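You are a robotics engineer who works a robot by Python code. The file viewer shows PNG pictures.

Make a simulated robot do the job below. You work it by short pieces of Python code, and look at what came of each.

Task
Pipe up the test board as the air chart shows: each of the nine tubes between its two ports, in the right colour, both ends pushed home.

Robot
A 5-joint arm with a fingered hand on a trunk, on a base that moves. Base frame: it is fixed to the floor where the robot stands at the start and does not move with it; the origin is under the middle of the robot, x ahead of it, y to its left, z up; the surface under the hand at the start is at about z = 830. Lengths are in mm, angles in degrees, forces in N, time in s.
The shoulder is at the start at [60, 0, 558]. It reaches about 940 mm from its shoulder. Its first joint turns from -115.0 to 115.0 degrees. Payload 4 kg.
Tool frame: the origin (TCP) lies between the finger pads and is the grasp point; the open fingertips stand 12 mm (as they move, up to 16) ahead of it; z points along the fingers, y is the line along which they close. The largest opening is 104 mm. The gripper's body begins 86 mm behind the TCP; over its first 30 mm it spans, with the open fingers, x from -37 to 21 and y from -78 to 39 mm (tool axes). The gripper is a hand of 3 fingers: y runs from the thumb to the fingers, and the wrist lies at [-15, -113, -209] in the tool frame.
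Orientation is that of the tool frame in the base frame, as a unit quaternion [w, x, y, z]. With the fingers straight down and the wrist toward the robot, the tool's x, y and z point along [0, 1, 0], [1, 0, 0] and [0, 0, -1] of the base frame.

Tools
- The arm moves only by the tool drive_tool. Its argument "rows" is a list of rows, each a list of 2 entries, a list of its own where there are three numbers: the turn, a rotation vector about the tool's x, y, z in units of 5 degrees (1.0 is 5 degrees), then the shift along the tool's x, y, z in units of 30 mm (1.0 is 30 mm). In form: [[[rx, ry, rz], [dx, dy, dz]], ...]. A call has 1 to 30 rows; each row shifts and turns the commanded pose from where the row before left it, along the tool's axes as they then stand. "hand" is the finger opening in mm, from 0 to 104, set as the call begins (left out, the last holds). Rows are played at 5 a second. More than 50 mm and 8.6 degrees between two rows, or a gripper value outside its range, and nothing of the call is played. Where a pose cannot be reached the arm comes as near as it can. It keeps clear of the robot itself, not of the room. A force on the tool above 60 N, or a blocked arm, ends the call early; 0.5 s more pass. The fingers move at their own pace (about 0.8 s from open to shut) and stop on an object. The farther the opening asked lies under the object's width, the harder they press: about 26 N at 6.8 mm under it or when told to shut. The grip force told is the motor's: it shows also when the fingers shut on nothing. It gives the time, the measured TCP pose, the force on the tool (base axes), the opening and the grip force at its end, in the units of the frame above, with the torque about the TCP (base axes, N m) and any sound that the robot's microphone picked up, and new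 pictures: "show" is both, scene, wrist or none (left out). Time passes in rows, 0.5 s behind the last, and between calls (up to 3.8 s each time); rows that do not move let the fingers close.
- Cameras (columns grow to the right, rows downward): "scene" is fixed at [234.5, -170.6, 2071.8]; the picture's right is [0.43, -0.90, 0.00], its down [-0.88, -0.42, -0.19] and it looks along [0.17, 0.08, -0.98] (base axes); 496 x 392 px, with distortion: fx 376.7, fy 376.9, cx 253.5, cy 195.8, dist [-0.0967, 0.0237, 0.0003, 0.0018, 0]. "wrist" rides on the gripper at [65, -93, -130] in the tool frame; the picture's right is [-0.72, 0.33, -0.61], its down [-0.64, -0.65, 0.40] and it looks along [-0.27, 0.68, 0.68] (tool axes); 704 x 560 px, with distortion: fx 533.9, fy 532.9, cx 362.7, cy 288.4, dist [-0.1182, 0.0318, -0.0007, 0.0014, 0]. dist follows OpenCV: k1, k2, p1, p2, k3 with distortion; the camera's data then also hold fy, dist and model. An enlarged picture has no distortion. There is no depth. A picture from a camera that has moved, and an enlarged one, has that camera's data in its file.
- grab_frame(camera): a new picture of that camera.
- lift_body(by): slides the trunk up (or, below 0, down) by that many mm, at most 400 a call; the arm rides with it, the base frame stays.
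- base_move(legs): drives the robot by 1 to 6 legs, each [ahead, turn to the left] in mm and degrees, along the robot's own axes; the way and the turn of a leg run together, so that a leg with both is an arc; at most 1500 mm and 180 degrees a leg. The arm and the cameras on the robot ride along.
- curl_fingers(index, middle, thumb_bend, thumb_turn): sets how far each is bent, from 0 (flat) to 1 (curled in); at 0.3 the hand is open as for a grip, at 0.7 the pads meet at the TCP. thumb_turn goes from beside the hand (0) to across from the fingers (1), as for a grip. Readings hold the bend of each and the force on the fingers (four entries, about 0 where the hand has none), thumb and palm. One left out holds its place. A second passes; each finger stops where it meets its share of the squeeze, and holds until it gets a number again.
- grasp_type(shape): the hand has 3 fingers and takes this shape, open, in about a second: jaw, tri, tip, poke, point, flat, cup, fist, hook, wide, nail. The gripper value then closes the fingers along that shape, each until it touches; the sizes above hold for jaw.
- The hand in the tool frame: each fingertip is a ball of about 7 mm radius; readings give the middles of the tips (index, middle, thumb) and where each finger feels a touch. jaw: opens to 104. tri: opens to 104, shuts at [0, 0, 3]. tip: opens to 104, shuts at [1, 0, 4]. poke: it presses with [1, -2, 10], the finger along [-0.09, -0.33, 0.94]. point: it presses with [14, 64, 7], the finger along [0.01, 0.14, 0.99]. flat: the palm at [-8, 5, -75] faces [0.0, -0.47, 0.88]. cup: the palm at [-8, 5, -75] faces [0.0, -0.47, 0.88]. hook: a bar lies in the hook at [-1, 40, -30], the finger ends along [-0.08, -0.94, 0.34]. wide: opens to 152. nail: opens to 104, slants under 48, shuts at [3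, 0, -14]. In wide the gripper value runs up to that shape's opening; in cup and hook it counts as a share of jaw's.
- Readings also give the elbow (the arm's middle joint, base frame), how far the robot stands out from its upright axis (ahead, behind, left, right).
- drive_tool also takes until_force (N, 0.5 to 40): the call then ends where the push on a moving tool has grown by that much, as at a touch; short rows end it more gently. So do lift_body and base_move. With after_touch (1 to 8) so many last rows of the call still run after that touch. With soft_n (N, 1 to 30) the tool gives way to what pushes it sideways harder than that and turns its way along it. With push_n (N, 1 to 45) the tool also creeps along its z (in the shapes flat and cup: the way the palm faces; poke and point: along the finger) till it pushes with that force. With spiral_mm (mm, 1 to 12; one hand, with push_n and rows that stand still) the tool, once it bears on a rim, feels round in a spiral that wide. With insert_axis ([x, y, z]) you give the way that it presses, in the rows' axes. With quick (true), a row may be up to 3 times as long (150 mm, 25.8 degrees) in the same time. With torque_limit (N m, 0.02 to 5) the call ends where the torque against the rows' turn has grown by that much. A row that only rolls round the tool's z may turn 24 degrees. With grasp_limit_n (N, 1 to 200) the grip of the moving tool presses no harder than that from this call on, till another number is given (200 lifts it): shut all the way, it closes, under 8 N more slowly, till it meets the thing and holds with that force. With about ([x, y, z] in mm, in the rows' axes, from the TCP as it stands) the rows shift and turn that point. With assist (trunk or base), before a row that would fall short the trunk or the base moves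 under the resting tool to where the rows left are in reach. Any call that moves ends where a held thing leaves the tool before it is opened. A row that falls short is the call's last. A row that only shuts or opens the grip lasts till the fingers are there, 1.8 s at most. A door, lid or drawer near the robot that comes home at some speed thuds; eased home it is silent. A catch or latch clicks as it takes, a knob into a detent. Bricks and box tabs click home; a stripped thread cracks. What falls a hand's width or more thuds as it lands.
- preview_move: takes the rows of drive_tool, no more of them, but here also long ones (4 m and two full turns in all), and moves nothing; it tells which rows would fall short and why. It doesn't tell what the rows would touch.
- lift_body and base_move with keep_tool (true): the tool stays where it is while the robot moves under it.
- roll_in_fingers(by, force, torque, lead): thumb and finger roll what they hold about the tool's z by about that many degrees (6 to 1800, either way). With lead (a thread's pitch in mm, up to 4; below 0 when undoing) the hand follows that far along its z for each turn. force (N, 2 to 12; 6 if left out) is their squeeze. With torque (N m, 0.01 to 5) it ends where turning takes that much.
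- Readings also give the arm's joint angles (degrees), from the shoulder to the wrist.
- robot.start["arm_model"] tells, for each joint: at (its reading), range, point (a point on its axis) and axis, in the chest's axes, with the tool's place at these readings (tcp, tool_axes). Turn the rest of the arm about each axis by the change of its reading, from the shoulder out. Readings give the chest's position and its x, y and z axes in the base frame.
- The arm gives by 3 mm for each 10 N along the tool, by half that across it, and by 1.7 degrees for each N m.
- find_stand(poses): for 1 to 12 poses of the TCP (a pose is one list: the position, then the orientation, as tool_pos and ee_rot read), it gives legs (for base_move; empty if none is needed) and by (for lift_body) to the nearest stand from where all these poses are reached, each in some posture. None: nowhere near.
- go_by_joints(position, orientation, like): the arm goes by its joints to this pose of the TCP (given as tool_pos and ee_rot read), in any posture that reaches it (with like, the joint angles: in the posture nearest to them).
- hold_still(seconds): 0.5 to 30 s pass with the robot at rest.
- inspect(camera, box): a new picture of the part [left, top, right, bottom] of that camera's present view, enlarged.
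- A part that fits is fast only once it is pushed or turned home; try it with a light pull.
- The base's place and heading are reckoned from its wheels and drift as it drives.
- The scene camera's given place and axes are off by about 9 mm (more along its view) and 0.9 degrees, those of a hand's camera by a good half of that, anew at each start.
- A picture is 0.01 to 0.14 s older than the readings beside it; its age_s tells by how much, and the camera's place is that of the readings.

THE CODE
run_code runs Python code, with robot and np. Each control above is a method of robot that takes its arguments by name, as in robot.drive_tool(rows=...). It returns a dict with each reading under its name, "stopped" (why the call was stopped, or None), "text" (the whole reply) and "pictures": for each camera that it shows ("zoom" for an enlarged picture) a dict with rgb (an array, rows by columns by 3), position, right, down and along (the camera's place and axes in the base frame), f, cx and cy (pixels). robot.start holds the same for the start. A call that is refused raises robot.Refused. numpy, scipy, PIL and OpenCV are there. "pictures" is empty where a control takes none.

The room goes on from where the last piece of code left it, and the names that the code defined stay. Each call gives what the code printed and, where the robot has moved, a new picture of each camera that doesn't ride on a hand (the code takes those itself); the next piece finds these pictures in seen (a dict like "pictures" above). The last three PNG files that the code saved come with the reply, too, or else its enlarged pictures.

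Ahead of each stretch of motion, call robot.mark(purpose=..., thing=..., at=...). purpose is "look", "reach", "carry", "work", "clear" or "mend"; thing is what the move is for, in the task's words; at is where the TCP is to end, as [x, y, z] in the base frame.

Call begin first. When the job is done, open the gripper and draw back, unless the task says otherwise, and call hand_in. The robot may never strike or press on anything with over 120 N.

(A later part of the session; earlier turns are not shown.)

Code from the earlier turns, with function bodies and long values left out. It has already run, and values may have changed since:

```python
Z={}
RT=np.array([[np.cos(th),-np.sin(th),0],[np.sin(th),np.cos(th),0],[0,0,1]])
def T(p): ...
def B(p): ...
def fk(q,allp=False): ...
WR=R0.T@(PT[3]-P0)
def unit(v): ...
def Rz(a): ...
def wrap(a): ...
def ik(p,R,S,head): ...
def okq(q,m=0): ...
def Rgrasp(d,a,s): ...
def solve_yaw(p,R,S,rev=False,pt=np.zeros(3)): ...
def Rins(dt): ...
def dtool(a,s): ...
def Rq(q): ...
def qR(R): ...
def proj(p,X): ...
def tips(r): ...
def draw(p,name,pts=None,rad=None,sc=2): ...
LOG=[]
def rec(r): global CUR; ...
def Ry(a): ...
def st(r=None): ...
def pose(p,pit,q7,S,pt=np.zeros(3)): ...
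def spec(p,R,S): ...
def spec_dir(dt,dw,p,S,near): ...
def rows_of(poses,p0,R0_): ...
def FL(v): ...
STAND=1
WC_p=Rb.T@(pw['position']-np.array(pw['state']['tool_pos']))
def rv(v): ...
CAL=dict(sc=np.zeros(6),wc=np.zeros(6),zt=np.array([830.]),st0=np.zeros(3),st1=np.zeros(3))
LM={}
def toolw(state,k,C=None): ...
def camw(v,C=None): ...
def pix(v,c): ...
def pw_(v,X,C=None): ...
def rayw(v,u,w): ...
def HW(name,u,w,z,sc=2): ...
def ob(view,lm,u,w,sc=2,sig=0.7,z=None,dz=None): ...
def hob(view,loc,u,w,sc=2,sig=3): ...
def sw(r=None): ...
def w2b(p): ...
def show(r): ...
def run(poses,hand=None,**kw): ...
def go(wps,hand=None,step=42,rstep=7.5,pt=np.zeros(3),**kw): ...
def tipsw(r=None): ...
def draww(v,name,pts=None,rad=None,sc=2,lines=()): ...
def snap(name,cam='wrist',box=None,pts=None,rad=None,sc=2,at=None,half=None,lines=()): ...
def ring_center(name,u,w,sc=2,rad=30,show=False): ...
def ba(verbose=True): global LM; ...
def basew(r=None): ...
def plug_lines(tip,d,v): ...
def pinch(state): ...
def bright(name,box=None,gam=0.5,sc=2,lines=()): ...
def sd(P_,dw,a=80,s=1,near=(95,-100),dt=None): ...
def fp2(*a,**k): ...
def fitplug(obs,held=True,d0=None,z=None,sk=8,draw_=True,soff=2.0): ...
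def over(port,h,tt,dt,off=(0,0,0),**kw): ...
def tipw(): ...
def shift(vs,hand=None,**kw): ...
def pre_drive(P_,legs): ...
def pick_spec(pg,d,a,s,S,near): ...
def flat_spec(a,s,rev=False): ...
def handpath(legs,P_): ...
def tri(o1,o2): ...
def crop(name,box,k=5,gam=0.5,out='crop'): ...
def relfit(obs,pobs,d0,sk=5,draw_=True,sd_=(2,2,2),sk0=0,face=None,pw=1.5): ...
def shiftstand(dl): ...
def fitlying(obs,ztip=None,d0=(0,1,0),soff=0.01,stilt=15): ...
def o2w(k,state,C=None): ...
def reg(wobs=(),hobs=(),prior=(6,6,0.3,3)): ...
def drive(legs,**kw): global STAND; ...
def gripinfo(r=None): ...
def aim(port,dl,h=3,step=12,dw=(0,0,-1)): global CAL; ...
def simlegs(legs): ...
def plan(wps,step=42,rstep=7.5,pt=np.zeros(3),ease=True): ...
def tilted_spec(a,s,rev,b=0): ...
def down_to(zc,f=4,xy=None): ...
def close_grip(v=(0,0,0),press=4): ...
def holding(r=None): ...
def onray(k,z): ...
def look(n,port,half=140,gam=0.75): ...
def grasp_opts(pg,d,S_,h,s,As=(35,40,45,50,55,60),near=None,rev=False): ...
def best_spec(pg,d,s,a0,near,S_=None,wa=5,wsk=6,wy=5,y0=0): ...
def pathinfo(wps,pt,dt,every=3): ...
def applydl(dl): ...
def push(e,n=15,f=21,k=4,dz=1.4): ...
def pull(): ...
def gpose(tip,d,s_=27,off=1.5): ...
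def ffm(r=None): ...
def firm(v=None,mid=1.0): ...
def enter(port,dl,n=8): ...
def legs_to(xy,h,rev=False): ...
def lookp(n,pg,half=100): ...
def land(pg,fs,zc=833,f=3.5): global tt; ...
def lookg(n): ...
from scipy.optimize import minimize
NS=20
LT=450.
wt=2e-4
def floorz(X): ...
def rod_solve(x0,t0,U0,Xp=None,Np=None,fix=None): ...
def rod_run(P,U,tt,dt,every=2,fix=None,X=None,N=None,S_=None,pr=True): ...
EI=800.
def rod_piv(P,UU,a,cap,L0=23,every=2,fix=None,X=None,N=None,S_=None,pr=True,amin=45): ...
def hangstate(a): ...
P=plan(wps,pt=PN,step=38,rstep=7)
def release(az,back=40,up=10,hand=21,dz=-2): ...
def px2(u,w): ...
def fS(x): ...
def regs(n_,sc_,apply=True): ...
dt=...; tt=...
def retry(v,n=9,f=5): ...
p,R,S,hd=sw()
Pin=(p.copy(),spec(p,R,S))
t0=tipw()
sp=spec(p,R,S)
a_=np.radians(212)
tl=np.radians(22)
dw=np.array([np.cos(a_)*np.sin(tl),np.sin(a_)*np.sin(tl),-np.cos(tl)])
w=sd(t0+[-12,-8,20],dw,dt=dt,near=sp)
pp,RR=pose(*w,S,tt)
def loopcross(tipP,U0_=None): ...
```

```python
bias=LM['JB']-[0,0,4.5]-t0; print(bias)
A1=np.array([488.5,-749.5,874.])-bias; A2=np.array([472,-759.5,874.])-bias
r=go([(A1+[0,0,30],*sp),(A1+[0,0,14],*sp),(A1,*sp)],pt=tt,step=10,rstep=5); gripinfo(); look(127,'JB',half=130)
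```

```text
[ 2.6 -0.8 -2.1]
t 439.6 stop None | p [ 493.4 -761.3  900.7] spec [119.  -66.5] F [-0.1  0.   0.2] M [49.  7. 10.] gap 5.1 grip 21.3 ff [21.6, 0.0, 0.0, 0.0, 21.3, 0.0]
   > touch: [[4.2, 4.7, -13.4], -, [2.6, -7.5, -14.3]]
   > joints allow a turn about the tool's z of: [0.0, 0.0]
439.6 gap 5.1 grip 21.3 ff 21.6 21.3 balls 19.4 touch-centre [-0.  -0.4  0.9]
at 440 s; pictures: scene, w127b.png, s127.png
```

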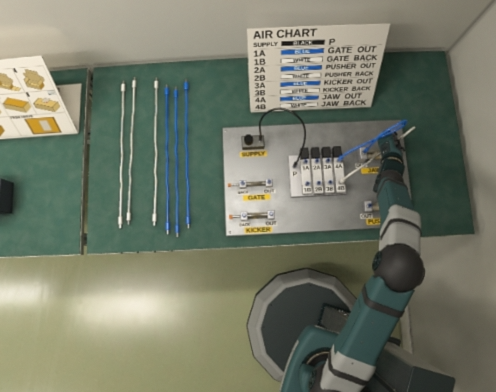

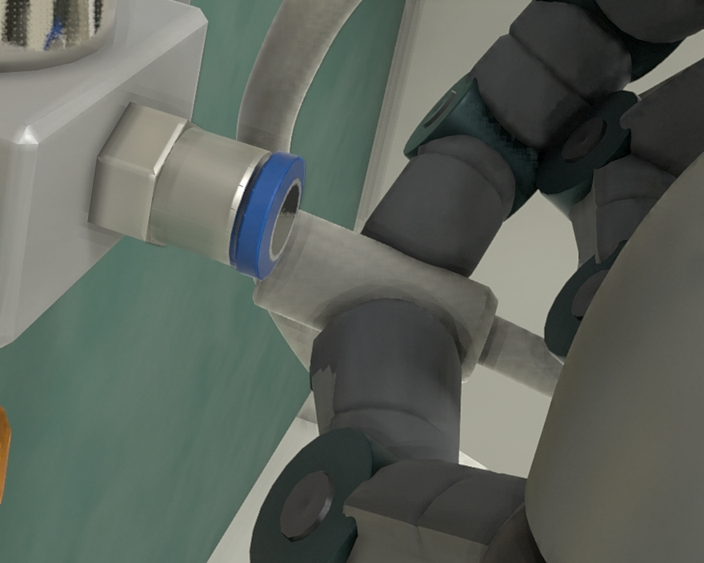

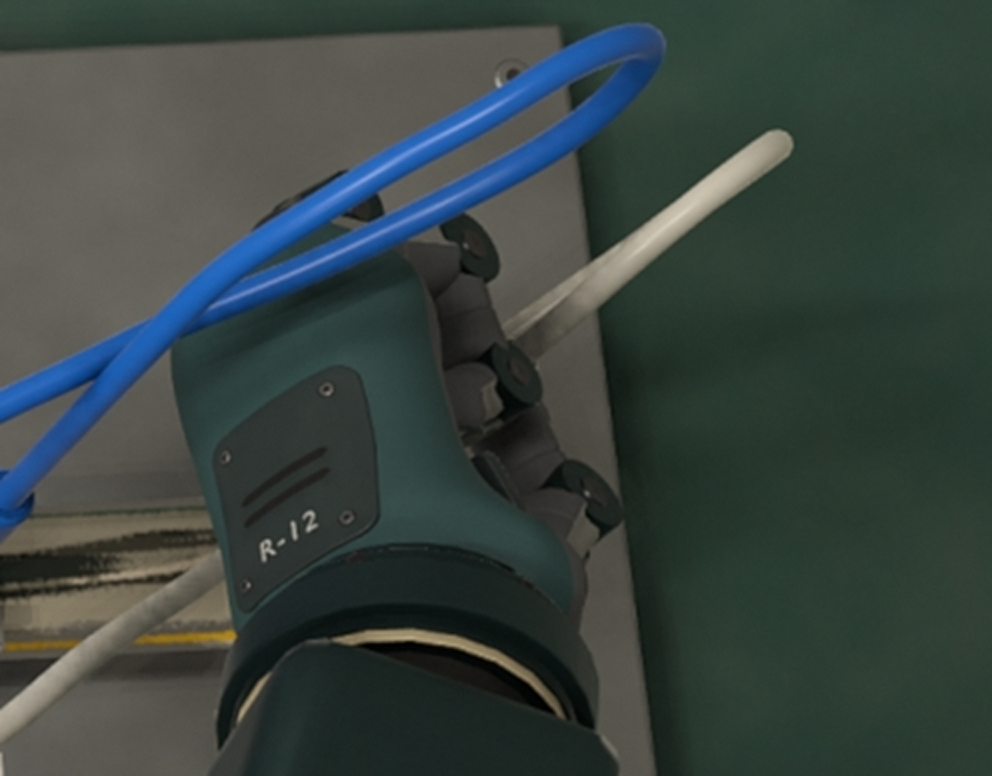

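```python
r=go([(A2,*sp)],pt=tt,step=4,until_force=8); gripinfo(); look(128,'JB',half=130)
```

```text
t 441.4 stop None | p [ 474.4 -772.2  900.9] spec [119.  -66.8] F [ 0.5 -0.2 -0.4] M [ 18. -10. -20.] gap 5.1 grip 21.0 ff [21.6, 0.1, 0.1, 0.0, 21.3, 0.1]
   > touch: [[4.5, 5.5, -13.4], -, [2.9, -7.6, -14.0]]
   > joints allow a turn about the tool's z of: [0.0, 0.0]
441.4 gap 5.1 grip 21.0 ff 21.6 21.3 balls 19.4 touch-centre [0.2 0.  1.1]
at 441 s; pictures: scene, w128b.png, s128.png
```

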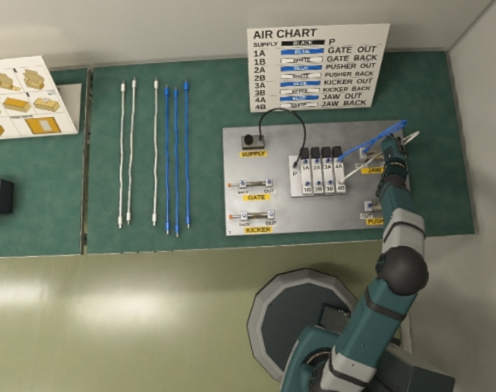

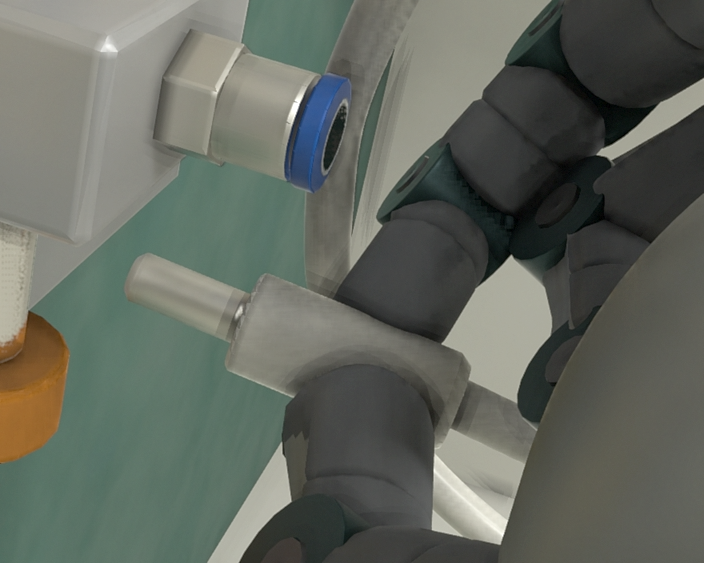

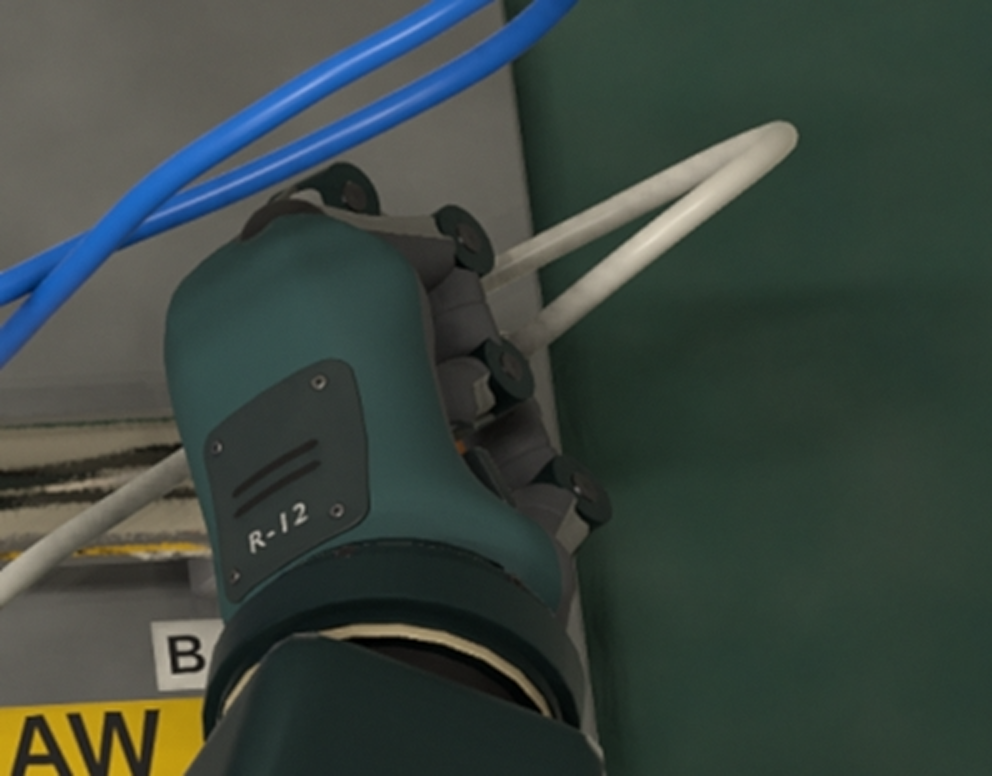

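```python
robot.mark(purpose='work',thing='white tube, push plug into JAW BACK',at=w2b(Pin[0]-[0,0,10]))
r=go([(A2+[0,2,20],*sp),(t0+[2,-10,9.5],*sp),(t0+[0,0,8],*sp)],pt=tt,step=9); print(tipw()-t0)
snap('w129',at=LM['JB']+[0,0,10],half=70,sc=None); bright('w129',sc=1,gam=0.8)
```

```text
t 443.3 stop None | p [ 470.7 -745.2  923.3] spec [118.7 -66. ] F [-0.1  0.   0.3] M [ 17. -32.   0.] gap 5.1 grip 21.1 ff [21.7, 0.1, 0.0, 0.0, 21.2, 0.1]
   > touch: [[4.0, 5.1, -13.6], -, [2.8, -7.1, -13.7]]
   > joints allow a turn about the tool's z of: [0.0, 0.0]
[-0.1 -0.4  6.7]
at 443 s; pictures: scene, w129b.png
```

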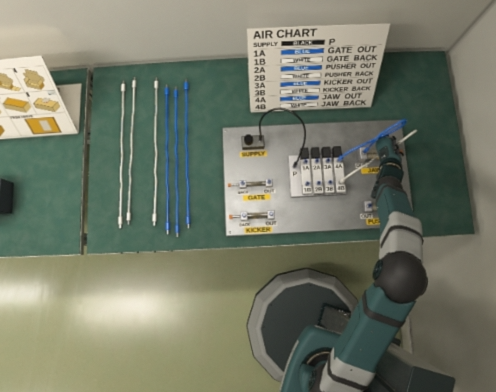

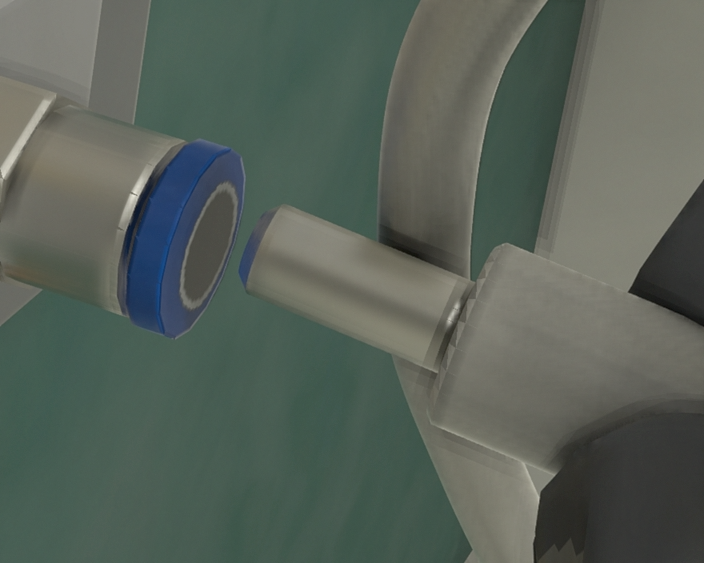

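```python
robot.mark(purpose='mend',thing='white tube, free the loop from the plug',at=w2b(sw()[0]+[-25,0,100]))
r=go([(t0+[-8,0,50],sp[0]+3,sp[1]-3),(t0+[-28,0,108],sp[0]+9,sp[1]-10)],pt=tt,step=22); gripinfo()
snap('w130',sc=1); snap('s130o','scene',box=[290,80,460,215])
```

```text
t 445.0 stop None | p [ 449.7 -742.3 1024.3] spec [128.1 -76.7] F [-0.6 -0.6 -0.8] M [ 17. -32.   0.] gap 5.1 grip 21.1 ff [21.5, 0.0, 0.0, 0.0, 21.0, 0.0]
   > touch: [[4.6, 5.2, -12.9], -, [2.9, -6.9, -13.3]]
   > joints allow a turn about the tool's z of: [0.0, -10.0]
445.0 gap 5.1 grip 21.1 ff 21.5 21.0 balls 19.4 touch-centre [0.3 0.2 1.7]
at 445 s; pictures: scene, w130.png, s130o.png
```

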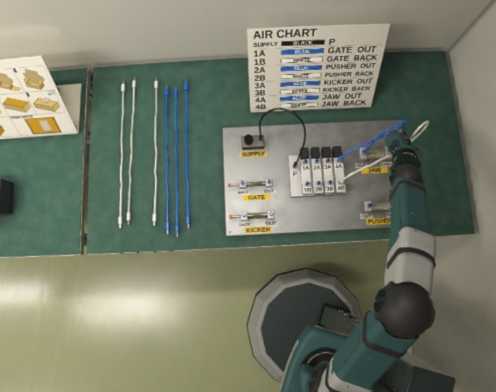

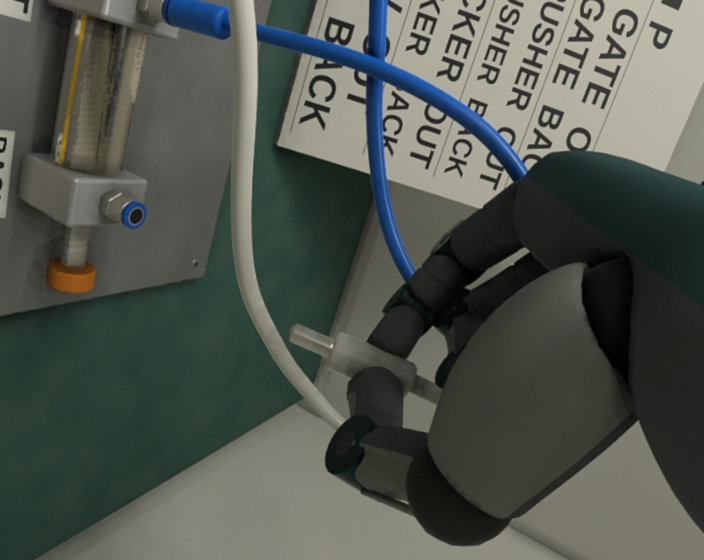

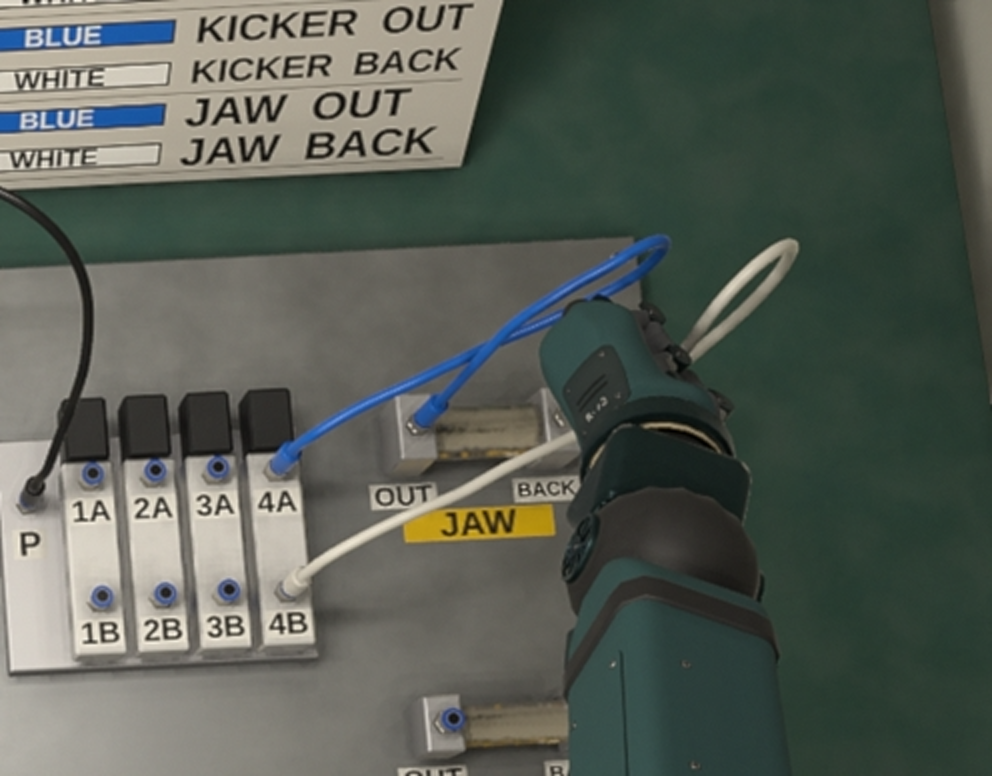

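```python
import inspect
print(tt, dt, t0, sp, bias)
print(sw())
```

```text
[28.2 -0.9  3.1] [ 0.8 -0.   0.6] [ 464.5 -731.8  892.1] (np.float64(118.92971458025522), np.float64(-66.45176600351144)) [ 2.6 -0.8 -2.1]
(array([ 449.7, -742.3, 1024.3]), array([[-0.4,  0.9,  0.2],
       [ 0.5,  0.5, -0.8],
       [-0.8, -0.2, -0.6]]), array([-162.7, -421.5, 1129.5]), np.float64(67.93856749948174))
at 445 s; pictures: none, as the robot has not moved
```

```python
p,R,S,hd=sw(); print(tipw(), spec(p,R,S), R@dt)
snap('w131',sc=1); bright('w131',sc=1,gam=0.7)
snap('s131','scene',at=[430,-660,950],half=60)
```

```text
[ 437.1 -732.  1001.1] (np.float64(128.0928612040795), np.float64(-76.67819666134609)) [-0.2 -0.1 -1. ]
at 445 s; pictures: w131.png, w131b.png, s131.png
```

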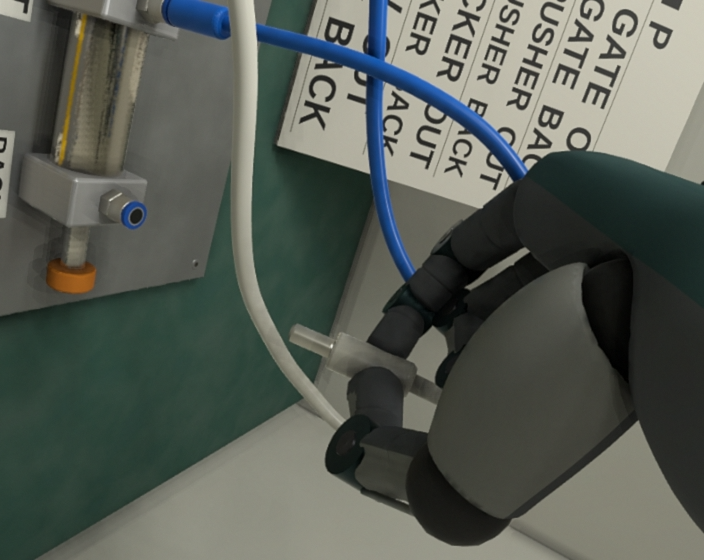

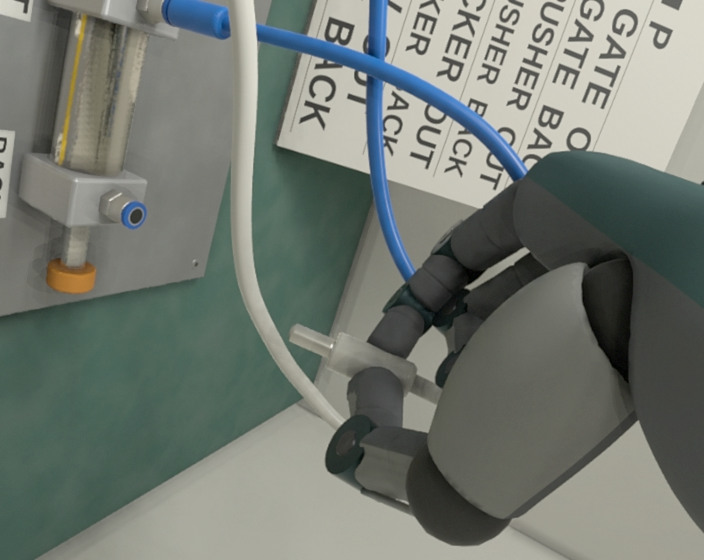

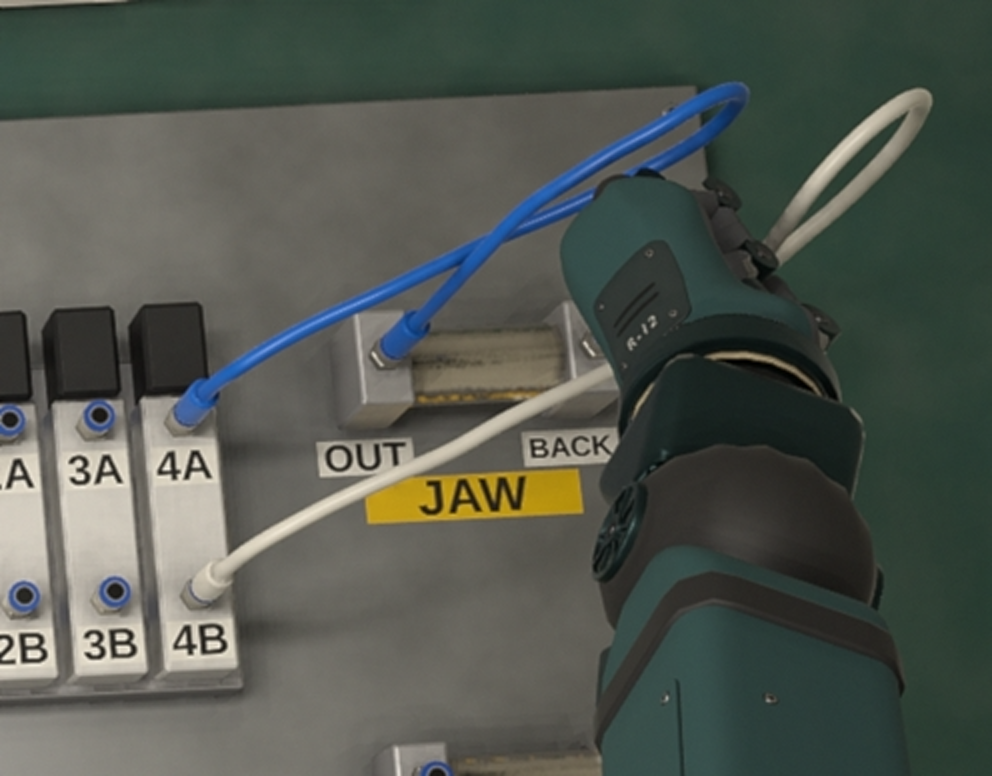

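```python
v=snap('w132',box=[190,230,450,460],sc=None); bright('w132',sc=1,gam=0.7)
print(v['rgb'].shape, v['f'], v['cx'], v['cy'])
```

```text
(563, 704, 3) 1274.7 458.1 141.5
at 445 s; pictures: w132b.png
```

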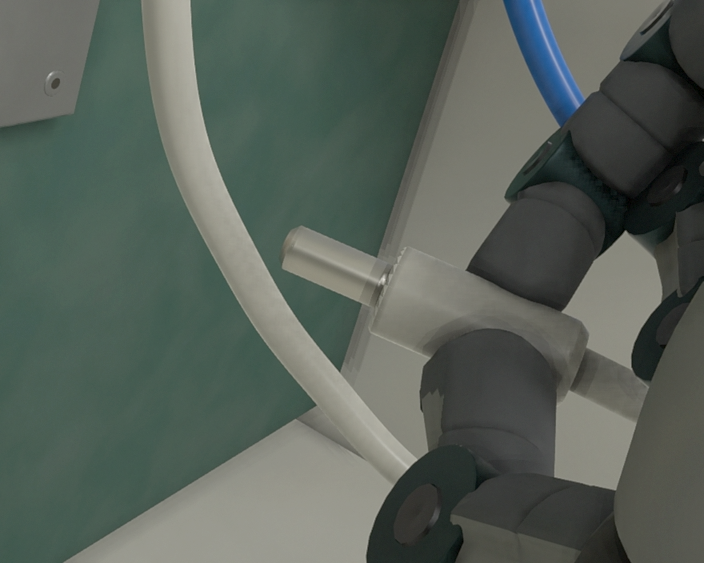

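```python
from scipy.ndimage import map_coordinates, gaussian_filter
def width_at(v,c,n,L=45):
    im=np.asarray(v['rgb']).astype(float); g=im[...,0]
    s=np.arange(-L,L+0.01,0.25); pr=map_coordinates(gaussian_filter(g,0.7),[c[1]+s*n[1],c[0]+s*n[0]],order=1)
    d=np.gradient(pr); m=len(s)//2
    i0=np.argmax(abs(d[:m-20])); i1=m+20+np.argmax(abs(d[m+20:]))
    return s[i0],s[i1]
v=Z['w132']; o,Rc=camw(v)
pts=np.array([(167,20),(172,80),(188,150),(215,215),(252,280),(290,335),(330,390),(375,450)],float)
tg=np.gradient(pts,axis=0); res=[]
for c,t in zip(pts,tg):
    t=t/np.linalg.norm(t); n=np.array([t[1],-t[0]]); a,b=width_at(v,c,n,38)
    r0=rayw(v,*(c+a*n))[1]; r1=rayw(v,*(c+b*n))[1]; ang=np.arccos(r0@r1); X=o+unit(r0+r1)*6/ang; res.append(X); print(c,a,b,b-a,round(6/ang),X)
for c,t in [((335,268),(0.92,0.4)),((612,385),(0.9,0.43))]:
    c=np.array(c,float); t=np.array(t); n=np.array([t[1],-t[0]]); a,b=width_at(v,c,n,34)
    r0=rayw(v,*(c+a*n))[1]; r1=rayw(v,*(c+b*n))[1]; ang=np.arccos(r0@r1); print(c,a,b,6/ang,o+unit(r0+r1)*6/ang)
print(o,tipw(),np.linalg.norm(tipw()-o))
v=Z['s131']; draww(v,'s131',pts=np.vstack(res+[tipw()]),sc=2)
```

```text
[167.  20.] -24.75 23.5 48.25 167 [ 429.9 -705.9  979.1]
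[172.  80.] -23.0 24.0 47.0 171 [ 432.1 -714.   980.5]
[188. 150.] -22.75 22.5 45.25 176 [ 436.2 -724.1  982.6]
[215. 215.] -21.5 21.5 43.0 185 [ 443.1 -734.7  984.9]
[252. 280.] -22.75 18.5 41.25 193 [ 449.7 -745.4  989.4]
[290. 335.] -24.5 15.25 39.75 200 [ 456.3 -755.1  994.4]
[330. 390.] -19.75 18.5 38.25 209 [ 463.9 -764.5 1000.5]
[375. 450.] -15.0 23.0 38.0 211 [ 466.7 -771.2 1010.4]
[335. 268.] -21.5 25.75 164.195995629877 [ 434.3 -728.1 1009.7]
[612. 385.] -23.25 22.5 173.05174588498443 [ 452.9 -734.6 1044.5]
[ 301.5 -656.1 1073.9] [ 437.1 -732.  1001.1] 171.64551484697375
at 445 s; pictures: s131.png
```

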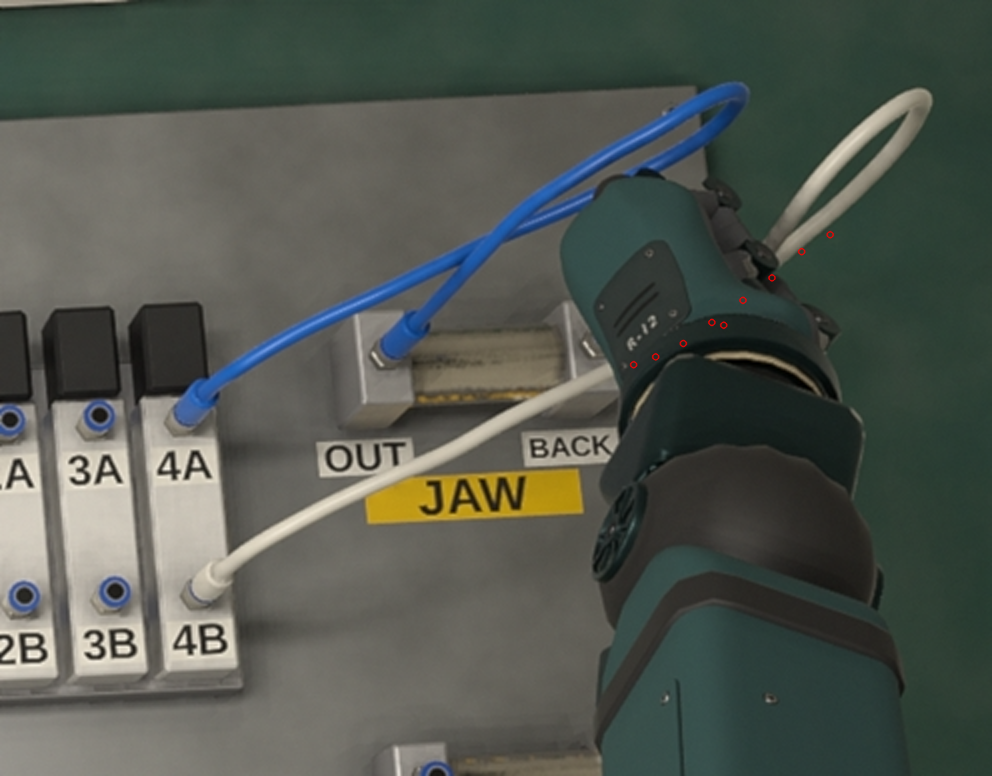

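```python
NT=24; lt_=LT/NT
def hol(ts,d0,d1):
    d=d0.copy()
    for a,b in zip(ts[:-1],ts[1:]):
        d=d-(d@b)/(1+a@b)*(a+b)
    return np.arctan2(np.cross(d,d1)@ts[-1],d@d1)
def tw_solve(A,Bq,U0,th0,gj=0.7,obst=None,it=800):
    """A=(x0,t0,d0) tube leaves along t0 ; Bq=(x1,t1,d1) tube arrives along t1"""
    x0,ta,d0=A; x1,tb,d1=Bq; kb=np.r_[2,np.ones(NT-1),2]*EI/lt_; kt=gj*EI/LT
    def E(u,full=False):
        u=u.reshape(-1,3); nr=np.linalg.norm(u,axis=1)[:,None]; t=u/nr; X=x0+np.cumsum(t*lt_,0); ts=np.vstack([ta,t,tb])
        df=np.diff(ts,axis=0); e=0.5*(kb*(df**2).sum(1)).sum(); kd=kb[:,None]*df; gt=kd[:-1]-kd[1:]
        th=hol(ts,d0,d1); th=th0+(th-th0+np.pi)%(2*np.pi)-np.pi
        cr=np.cross(ts[:-1],ts[1:])/(1+(ts[:-1]*ts[1:]).sum(1))[:,None]
        e+=0.5*kt*th**2; gt+=kt*th*SG*(cr[:-1]+cr[1:])
        gx=np.zeros_like(X); e+=wt*lt_*(X[:,2]-831).sum(); gx[:,2]+=wt*lt_
        pen=np.maximum(0,floorz(X)-X[:,2]); e+=0.5*0.05*(pen**2).sum(); gx[:,2]-=0.05*pen
        if obst is not None:
            Xa=np.vstack([x0,X])
            for w in (0.0,0.33,0.67):
                Xm=Xa[1:]*(1-w)+Xa[:-1]*w
                D=Xm[:,None]-obst[None,:,:3]; r=np.linalg.norm(D,axis=2); pn=np.maximum(0,obst[:,3]+3-r); pn[-2:]=0
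                e+=0.5*0.05*(pn**2).sum(); g=-0.05*((pn/r)[...,None]*D).sum(1); gx+=g*(1-w); gx[:-1]+=g[1:]*w
        r=X[-1]-x1; e+=0.5*0.2*r@r; gx[-1]+=0.2*r
        gt+=lt_*np.cumsum(gx[::-1],0)[::-1]; gu=(gt-t*(gt*t).sum(1)[:,None])/nr
        if full: return t,np.vstack([x0,X]),th,e,kb[-1]*np.cross(t[-1],tb),0.2*r
        return e,gu.ravel()
    if it==0: return E
    o=minimize(E,U0.ravel(),jac=True,method='L-BFGS-B',options=dict(maxiter=it,ftol=1e-13,maxcor=30))
    return E(o.x,True)
SG=1
x0=LM['B4']+[0,0,26]; Aq=(x0,np.array([0,0,1.]),np.array([1.,0,0]))
def endq(p,R,phi=0):
    d=R@dt; y=R[:,1]; y=unit(y-d*(y@d)); y=y*np.cos(phi)+np.cross(d,y)*np.sin(phi)
    return (p+R@tt-40*d,d,y)
p,R,S,hd=sw(); Bq=endq(p,R)
e_=unit(np.r_[(Bq[0]-x0)[:2],0]); ang=np.interp(np.linspace(0,1,NT),[0,0.2,0.4,0.95,1],[10,90,80,-160,-175])
Ui=np.array([e_*np.sin(np.radians(a))+[0,0,np.cos(np.radians(a))] for a in ang])+np.random.RandomState(0).randn(NT,3)*0.05
f=tw_solve(Aq,Bq,Ui,2.0,it=0); e0,g0=f(Ui.ravel()); dd=np.random.RandomState(1).randn(NT*3)*1e-6; print(f(Ui.ravel()+dd)[0]-e0,g0@dd)
SG=-1; e0,g0=f(Ui.ravel()); print(g0@dd)
```

```text
0.0006651094749940967 0.0006651060104339113
0.0006638957030695832
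at 445 s; pictures: none, as the robot has not moved
```

```python
SG=1
import time
obs3=np.array(res)
sc_pts=np.array([(260,535),(380,485),(500,425),(600,375),(790,255),(860,190),(915,125),(925,100),(880,118),(820,180),(780,235)])/2
def curve_d(Q,C):
    a=C[:-1]; b=C[1:]; out=[]
    for q in Q:
        w=np.clip(((q-a)*(b-a)).sum(1)/((b-a)**2).sum(1),0,1); out.append(np.linalg.norm(a+w[:,None]*(b-a)-q,axis=1).min())
    return np.array(out)
def crossinfo(X,p,R):
    """where the strand passes the plug axis: lateral offset (+ = toward fingers, tool y), height over tip"""
    d=R@dt; tp=p+R@tt; Xs=np.vstack([X[i]+(X[i+1]-X[i])*w for i in range(len(X)-8) for w in np.arange(0,1,0.1)])
    r=Xs-tp; ax=r@d; rad=r-np.outer(ax,d); i=np.argmin(np.linalg.norm(rad,axis=1)); return np.sign(rad[i]@R[:,1])*np.linalg.norm(rad[i]),-ax[i]
t1=time.time(); sols={}
Uc,Xc,th,e,M,F=tw_solve(Aq,Bq,Ui,0,gj=0.0001); print('free',th,e)
for phi in np.radians(np.arange(0,360,30)):
    Bq=endq(p,R,phi); 
    U1,X1,th,e,M,F=tw_solve(Aq,Bq,Ui,0); 
    dpx=curve_d(sc_pts,pw_(Z['s131'],X1))
    sols[round(np.degrees(phi))]=(U1,X1,th)
    print(round(np.degrees(phi)),'th %.0f e %.0f'%(np.degrees(th),e),'3d %.1f'%curve_d(obs3,X1).mean(),'px %.1f'%dpx.mean(),np.round(crossinfo(X1,p,R)),M,F)
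print(time.time()-t1)
```

```text
free -0.023316058077306412 35.66870086232112
0 th -17 e 37 3d 57.2 px 53.8 [ 67. 141.] [ 3.9 -1.8 -0.9] [-0. -0. -0.]
30 th 40 e 35 3d 57.2 px 49.0 [ 64. 147.] [ 4.3  0.9 -1.1] [ 0.  -0.1 -0. ]
60 th 68 e 36 3d 57.2 px 50.3 [ 64. 147.] [ 4.2  0.6 -1.1] [ 0.  -0.1 -0. ]
90 th 95 e 37 3d 57.2 px 51.3 [ 64. 147.] [ 4.2  0.3 -1.1] [-0.  -0.1 -0. ]
120 th 122 e 38 3d 57.2 px 52.2 [ 63. 147.] [ 4.1 -0.1 -1. ] [-0.  -0.1 -0. ]
150 th -179 e 41 3d 57.2 px 29.0 [-67. 144.] [ 3.4  3.1 -1. ] [ 0.1 -0.  -0. ]
180 th 175 e 41 3d 57.3 px 53.1 [ 63. 147.] [ 3.9 -0.8 -0.9] [-0.  -0.1 -0. ]
210 th -125 e 38 3d 57.2 px 34.3 [-66. 145.] [ 3.8  2.6 -1.1] [ 0. -0. -0.]
240 th -127 e 39 3d 57.1 px 53.2 [ 64. 145.] [ 4.2 -0.9 -1. ] [-0.  -0.  -0.1]
270 th -91 e 37 3d 57.3 px 56.2 [ 70. 142.] [ 5.4 -1.1 -1.3] [ 0. -0. -0.]
300 th -63 e 37 3d 57.1 px 57.1 [ 69. 143.] [ 6.3 -2.1 -1.5] [-0.   0.  -0.1]
330 th -15 e 35 3d 57.2 px 44.6 [ 65. 146.] [ 4.2  1.5 -1.1] [ 0. -0. -0.]
2.8162591457366943
at 445 s; pictures: none, as the robot has not moved
```

```python
from scipy.interpolate import splprep, splev
def U_from(Pts):
    Pts=np.array(Pts,float); tck,_=splprep(Pts.T,s=0,k=3); Q=np.array(splev(np.linspace(0,1,400),tck)).T
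    s=np.r_[0,np.cumsum(np.linalg.norm(np.diff(Q,axis=0),axis=1))]; Xn=np.array([np.interp(np.linspace(0,s[-1],NT+1),s,Q[:,k]) for k in range(3)]).T
    D=np.diff(Xn,axis=0); return D/np.linalg.norm(D,axis=1)[:,None],s[-1]
Bq=endq(p,R)
Ui,Lc=U_from([x0,x0+[3,-10,30],[390,-620,975],obs3[0],obs3[4],obs3[7],[480,-790,1050],[472,-775,1085],[456,-745,1078],Bq[0]]); print(Lc)
ts=np.vstack([Aq[1],Ui,Bq[1]]); h0=hol(ts,Aq[2],Bq[2]); print(np.degrees(h0))
for gj in (0.7,1.5,3,8):
  for tw in (-90,-30,0,30,90):
    phi=np.radians(tw)-h0; Bq=endq(p,R,phi); U1=Ui; th=np.radians(tw)
    for k in range(6): U1,X1,th,e,M,F=tw_solve(Aq,Bq,U1,th,gj=gj,it=30 if k<5 else 600)
    dpx=curve_d(sc_pts,pw_(Z['s131'],X1))
    print(gj,tw,'th %.0f e %.0f'%(np.degrees(th),e),'3d %.1f'%curve_d(obs3,X1).mean(),'px %.1f'%dpx.mean(),np.round(crossinfo(X1,p,R)),M,F*10)
```

```text
439.41278859564954
16.728795553528606
0.7 -90 th 235 e 47 3d 57.3 px 52.7 [ 64. 146.] [ 3.5 -1.8 -0.8] [-0.4 -0.6 -0.1]
0.7 -30 th 278 e 53 3d 57.4 px 51.1 [ 66. 143.] [ 2.8 -3.  -0.5] [-0.5 -0.5 -0. ]
0.7 0 th 294 e 56 3d 57.4 px 49.8 [ 68. 140.] [ 2.3 -3.8 -0.4] [-0.5 -0.5  0. ]
0.7 30 th 304 e 59 3d 57.5 px 47.9 [ 72. 135.] [ 1.6 -4.9 -0.1] [-0.6 -0.4  0.1]
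0.7 90 th -246 e 48 3d 57.2 px 30.3 [-68. 142.] [ 2.6  3.9 -0.9] [ 0.6 -0.1 -0.4]
1.5 -90 th 138 e 55 3d 57.5 px 43.6 [ 82. 119.] [ 0.3 -6.9  0.3] [-0.6 -0.2  0.2]
1.5 -30 th 117 e 61 3d 57.3 px 33.9 [85. -2.] [ -2.2 -10.1   1.1] [-0.7  0.3  0.3]
1.5 0 th 100 e 64 3d 51.1 px 25.5 [ 60. -12.] [ -4.7 -11.2   1.8] [-0.7  0.6  0.3]
1.5 30 th -120 e 64 3d 57.0 px 29.8 [-67.  -9.] [-10.5   4.9   2.4] [0.3 1.  0. ]
1.5 90 th -161 e 57 3d 57.4 px 39.7 [-85. 110.] [-4.2  6.3  0.7] [ 0.7  0.6 -0.2]
3 -90 th 59 e 58 3d 57.4 px 34.2 [86. -1.] [ -2.2 -10.    1.1] [-0.7  0.2  0.3]
3 -30 th 43 e 63 3d 40.9 px 19.6 [ 45. -16.] [ -6.7 -11.1   2.3] [-0.7  0.8  0.3]
3 0 th 23 e 65 3d 14.1 px 6.1 [ 20. -19.] [-10.4  -9.    3.1] [-0.6  1.1  0.2]
3 30 th -11 e 65 3d 21.8 px 13.1 [-11. -19.] [-13.2  -3.6   3.5] [-0.3  1.3  0.2]
3 90 th -60 e 62 3d 57.0 px 29.8 [-67.  -9.] [-10.5   4.9   2.4] [0.3 1.  0. ]
8 -90 th 20 e 60 3d 53.0 px 27.3 [ 65. -11.] [ -4.1 -11.1   1.6] [-0.7  0.5  0.3]
8 -30 th 12 e 64 3d 23.7 px 11.7 [ 29. -19.] [ -9.1 -10.    2.8] [-0.6  1.   0.2]
8 0 th 5 e 65 3d 6.5 px 3.3 [ 11. -20.] [-11.5  -7.7   3.3] [-0.5  1.2  0.2]
8 30 th -2 e 65 3d 17.7 px 11.7 [ -7. -19.] [-13.1  -4.4   3.5] [-0.3  1.3  0.2]
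8 90 th -16 e 63 3d 50.7 px 23.9 [-44. -15.] [-12.6   2.3   3. ] [0.1 1.2 0.1]
at 445 s; pictures: none, as the robot has not moved
```

```python
best=[]
for gj in (3,5,8,20):
  for tw in (-5,0,5,10,15,20):
    phi=np.radians(tw)-h0; Bq=endq(p,R,phi); U1=Ui; th=np.radians(tw)
    for k in range(4): U1,X1,th,e,M,F=tw_solve(Aq,Bq,U1,th,gj=gj,it=30 if k<3 else 600)
    dpx=curve_d(sc_pts,pw_(Z['s131'],X1)); d3=curve_d(obs3,X1).mean()
    best.append((d3+2*dpx.mean(),gj,phi,U1,th,X1)); print(gj,tw,'th %.0f'%np.degrees(th),'3d %.1f px %.1f'%(d3,dpx.mean()),np.round(crossinfo(X1,p,R)))
best.sort(key=lambda x:x[0]); _,gjb,phib,Ub,thb,Xb=best[0]
draww(Z['s131'],'s131',lines=[Xb],sc=2); draww(Z['w131'],'w131',lines=[Xb[5:]],sc=1)
```

```text
3 -5 th 28 3d 18.8 px 9.1 [ 24. -19.]
3 0 th 23 3d 14.1 px 6.1 [ 20. -19.]
3 5 th 18 3d 9.5 px 3.5 [ 15. -19.]
3 10 th 13 3d 6.1 px 4.1 [ 10. -19.]
3 15 th 8 3d 7.1 px 7.3 [  5. -19.]
3 20 th 2 3d 11.2 px 9.4 [ -1. -19.]
5 -5 th 12 3d 11.2 px 4.4 [ 17. -19.]
5 0 th 10 3d 8.1 px 3.0 [ 13. -19.]
5 5 th 8 3d 6.0 px 4.2 [ 10. -19.]
5 10 th 5 3d 6.3 px 6.6 [  6. -19.]
5 15 th 3 3d 8.6 px 8.2 [  3. -19.]
5 20 th 1 3d 11.6 px 9.6 [ -1. -19.]
8 -5 th 7 3d 8.8 px 3.2 [ 14. -19.]
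8 0 th 5 3d 6.5 px 3.3 [ 11. -20.]
8 5 th 4 3d 5.8 px 5.3 [  8. -19.]
8 10 th 3 3d 6.9 px 7.3 [  5. -19.]
8 15 th 2 3d 9.1 px 8.5 [  2. -19.]
8 20 th 0 3d 11.8 px 9.6 [ -1. -19.]
20 -5 th 2 3d 7.1 px 2.8 [ 12. -20.]
20 0 th 2 3d 5.9 px 4.5 [  9. -19.]
20 5 th 1 3d 6.1 px 6.2 [  7. -19.]
20 10 th 1 3d 7.5 px 7.6 [  4. -19.]
20 15 th 1 3d 9.5 px 8.7 [  1. -19.]
20 20 th 0 3d 11.9 px 9.7 [ -1. -19.]
at 445 s; pictures: s131.png, w131.png
```

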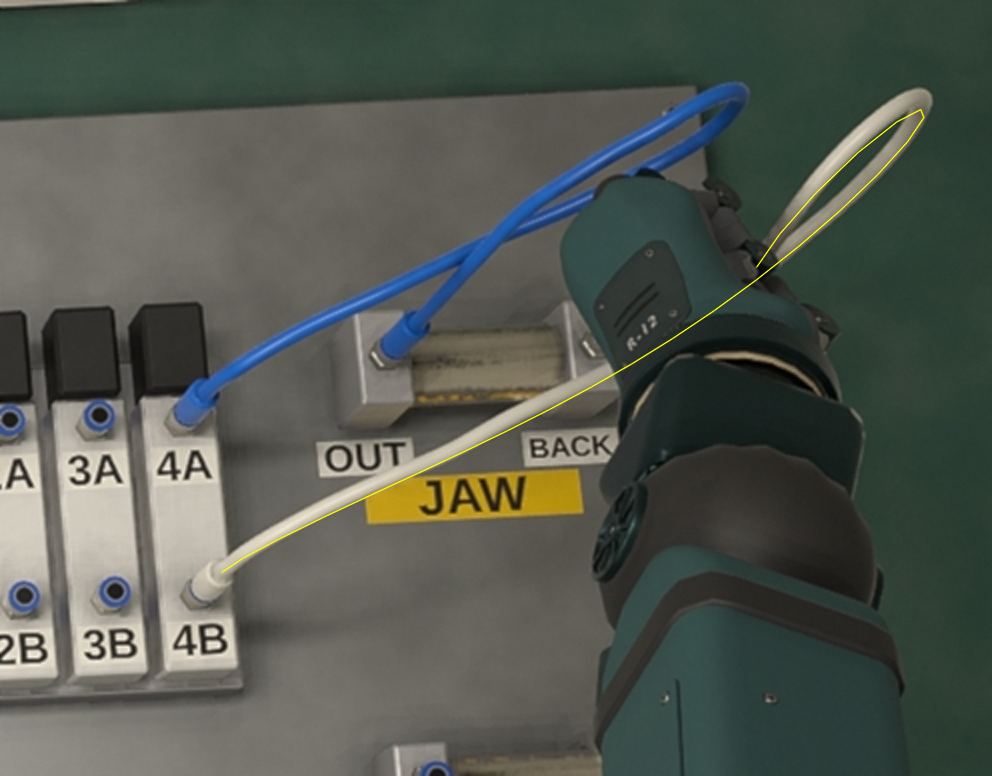

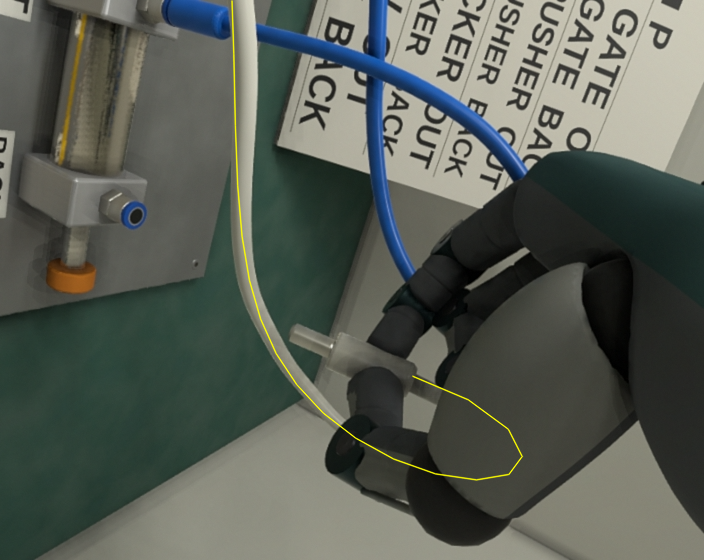

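```python
gjb=10; phib=np.radians(2)-h0
Ub,Xb,thb,e,M,F=tw_solve(Aq,endq(p,R,phib),Ub,thb,gj=gjb); print(crossinfo(Xb,p,R))
def tw_run(P,Aq,phi,U1,th,gj=10,every=1,obst=None,pr=True):
    S_=sw()[2]
    for i,(pp,RR) in enumerate(P):
        ob=None if obst is None else obst(pp,RR)
        U1,X1,th,e,M,F=tw_solve(Aq,endq(pp,RR,phi),U1,th,gj=gj,obst=ob,it=400)
        if pr and (i%every==every-1 or i==len(P)-1): print('%2d'%i,np.round(pp+RR@tt),np.round(spec(pp,RR,S_)),'d',np.round(RR@dt,2),'th %.0f e %.0f'%(np.degrees(th),e),'cross',np.round(crossinfo(X1,pp,RR)),'My %.1f |M| %.1f'%(M@RR[:,1],np.linalg.norm(M)),'top',np.round(X1[np.argmax(X1[:,2])]))
    return U1,X1,th
P=plan([([460,-732,990],*sp),([464.5,-731.8,940],*sp),(t0,*sp),(t0-[0,0,10],*sp)],step=20,pt=tt,ease=False)
_=tw_run(P,Aq,phib,Ub,thb)
```

```text
(np.float64(9.288663158134087), np.float64(-19.300306421277302))
WARN reach [ 457.4 -743.6 1023.2] [121.4  35.5  96.5  -8.5 -71.6]
WARN reach [ 465.8 -744.8 1016. ] [121.4  37.3  97.3 -15.5 -66.6]
WARN reach [ 469.3 -744.8  998.1] [121.3  39.6  96.7 -17.4 -66.5]
WARN reach [ 470.6 -744.7  979.8] [121.2  41.8  96.4 -19.3 -66.5]
WARN reach [ 471.  -744.6  961.5] [121.2  43.9  96.2 -21.2 -66.5]
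WARN reach [ 471.  -744.6  943.2] [121.2  46.1  95.8 -23.  -66.5]
WARN reach [ 471.  -744.6  924.9] [121.2  48.4  95.3 -24.8 -66.5]
WARN reach [ 471.  -744.6  906.6] [121.2  50.7  94.7 -26.5 -66.5]

Traceback (most recent call last):
  File "code218", line 10, in <module>
    P=plan([([460,-732,990],*sp),([464.5,-731.8,940],*sp),(t0,*sp),(t0-[0,0,10],*sp)],step=20,pt=tt,ease=False)
  File "code83", line 19, in plan
    if b.getvalue(): print(b.getvalue()); raise RuntimeError('path out of reach')
                                          ^^^^^^^^^^^^^^^^^^^^^^^^^^^^^^^^^^^^^^^
RuntimeError: path out of reach
at 445 s; pictures: none, as the robot has not moved
```

```python
p,R,S,hd=sw(); print(ik(p,R,S,hd)); print({k:v for k,v in LOG[-1].items() if k not in('pictures','text')})
```

```text
(array([121.5,  34.7,  95.3,  -2. , -76.7]), np.float64(0.2296025351397389))
{'stopped': None, 'clock': 445.0, 'tool_pos': [760.8, -427.0, 1024.7], 'ee_rot': [0.39, 0.194, 0.874, -0.215], 'wrist_force': [-0.2, -0.8, -0.8], 'ft_torque': [0.03, -0.02, 0.0], 'finger_gap': 5.1, 'grip_force': 21.1, 'shape': 'fingers', 'bend': [0.75, 1.0, 0.5, 1.0], 'finger forces': [21.5, 0.0, 0.0, 0.0, 21.0, 0.0], 'fingertips': [[4.2, 8.6, -14.0], [-9.8, -6.9, -57.9], [2.7, -10.7, -15.6]], 'touch': [[4.6, 5.2, -12.9], None, [2.9, -6.9, -13.3]], 'joint angles': [92.9, 34.7, 0.0, 95.6, 0.0, -2.2, -76.7], 'elbow': [294.6, -444.4, 1390.6], "joints allow a turn about the tool's z of": [0.0, -10.0], 'trunk travel left (down, up)': [-643.0, 347.0], 'robot x, y, heading': [81.5, -522.2, 98.5], 'stands out': [286.0, 286.0, 326.0, 708.0], 'chest position': [79.4, -523.1, 1129.9], 'chest axes': [[-0.1501, 0.9887, 0.0], [-0.9887, -0.1501, 0.0001], [0.0001, 0.0, 1.0]]}
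at 445 s; pictures: none, as the robot has not moved
```

```python
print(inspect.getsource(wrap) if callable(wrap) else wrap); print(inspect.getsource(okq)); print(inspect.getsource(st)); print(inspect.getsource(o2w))
W_=p+R@WR; print(W_,S,hd,np.degrees(np.arctan2(*(W_-S)[[1,0]]))); print(CAL['st%d'%STAND],STAND)
```

```text
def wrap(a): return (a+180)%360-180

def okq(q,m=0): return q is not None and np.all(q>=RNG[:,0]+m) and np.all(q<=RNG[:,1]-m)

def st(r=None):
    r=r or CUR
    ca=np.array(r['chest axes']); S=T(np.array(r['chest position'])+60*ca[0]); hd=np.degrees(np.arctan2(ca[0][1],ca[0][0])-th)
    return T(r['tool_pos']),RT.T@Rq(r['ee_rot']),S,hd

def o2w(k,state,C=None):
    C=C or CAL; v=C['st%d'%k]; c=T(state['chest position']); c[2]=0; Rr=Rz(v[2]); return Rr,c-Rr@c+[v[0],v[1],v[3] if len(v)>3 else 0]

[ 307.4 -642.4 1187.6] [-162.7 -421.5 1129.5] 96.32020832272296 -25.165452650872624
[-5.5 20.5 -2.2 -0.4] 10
at 445 s; pictures: none, as the robot has not moved
```

```python
import types,dis
def gl(code):
    s=set(i.argval for i in dis.get_instructions(code) if i.opname=='LOAD_GLOBAL')
    for c_ in code.co_consts:
        if isinstance(c_,types.CodeType): s|=gl(c_)
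    return s
use={}
for k_,f_ in list(globals().items()):
    if isinstance(f_,types.FunctionType) and f_.__code__.co_filename.startswith('code'):
        for g_ in gl(f_.__code__):
            if g_ in globals() and not callable(globals()[g_]) and not isinstance(globals()[g_],types.ModuleType): use.setdefault(g_,[]).append(k_)
for k_ in sorted(use): print(k_,use[k_][:6])
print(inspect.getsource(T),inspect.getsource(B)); print(RT, np.arctan2(RT[1,0],RT[0,0]))
```

```text
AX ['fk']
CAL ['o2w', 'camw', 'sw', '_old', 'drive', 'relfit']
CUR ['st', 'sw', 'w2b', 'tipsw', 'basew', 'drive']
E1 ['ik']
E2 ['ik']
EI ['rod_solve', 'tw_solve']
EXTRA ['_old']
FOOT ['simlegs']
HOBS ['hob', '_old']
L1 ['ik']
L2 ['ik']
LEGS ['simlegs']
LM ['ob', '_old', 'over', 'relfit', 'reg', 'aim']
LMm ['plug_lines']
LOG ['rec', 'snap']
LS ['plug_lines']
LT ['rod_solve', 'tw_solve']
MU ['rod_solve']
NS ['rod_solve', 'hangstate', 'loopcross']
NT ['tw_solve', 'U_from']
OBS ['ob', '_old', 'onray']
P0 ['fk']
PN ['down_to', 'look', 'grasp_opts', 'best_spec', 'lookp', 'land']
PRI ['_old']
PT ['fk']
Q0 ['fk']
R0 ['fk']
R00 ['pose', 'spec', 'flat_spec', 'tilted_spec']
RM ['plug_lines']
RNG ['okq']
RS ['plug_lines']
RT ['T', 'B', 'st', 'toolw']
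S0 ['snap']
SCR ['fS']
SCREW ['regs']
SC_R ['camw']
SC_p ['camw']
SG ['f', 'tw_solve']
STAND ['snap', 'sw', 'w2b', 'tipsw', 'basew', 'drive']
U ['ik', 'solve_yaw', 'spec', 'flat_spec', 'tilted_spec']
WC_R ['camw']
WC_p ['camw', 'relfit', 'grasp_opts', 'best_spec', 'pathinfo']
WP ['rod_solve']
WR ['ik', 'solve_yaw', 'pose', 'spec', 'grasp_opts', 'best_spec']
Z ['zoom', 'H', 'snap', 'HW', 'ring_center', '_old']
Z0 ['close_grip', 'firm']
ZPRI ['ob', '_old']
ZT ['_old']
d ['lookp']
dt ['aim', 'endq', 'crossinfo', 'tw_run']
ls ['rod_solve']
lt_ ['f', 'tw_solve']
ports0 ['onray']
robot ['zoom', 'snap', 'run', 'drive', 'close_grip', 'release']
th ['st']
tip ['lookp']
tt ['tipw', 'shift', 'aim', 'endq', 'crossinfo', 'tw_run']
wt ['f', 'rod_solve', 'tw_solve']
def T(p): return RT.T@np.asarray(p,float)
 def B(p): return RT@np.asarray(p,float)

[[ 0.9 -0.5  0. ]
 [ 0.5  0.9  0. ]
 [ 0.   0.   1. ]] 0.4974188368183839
at 445 s; pictures: none, as the robot has not moved
```

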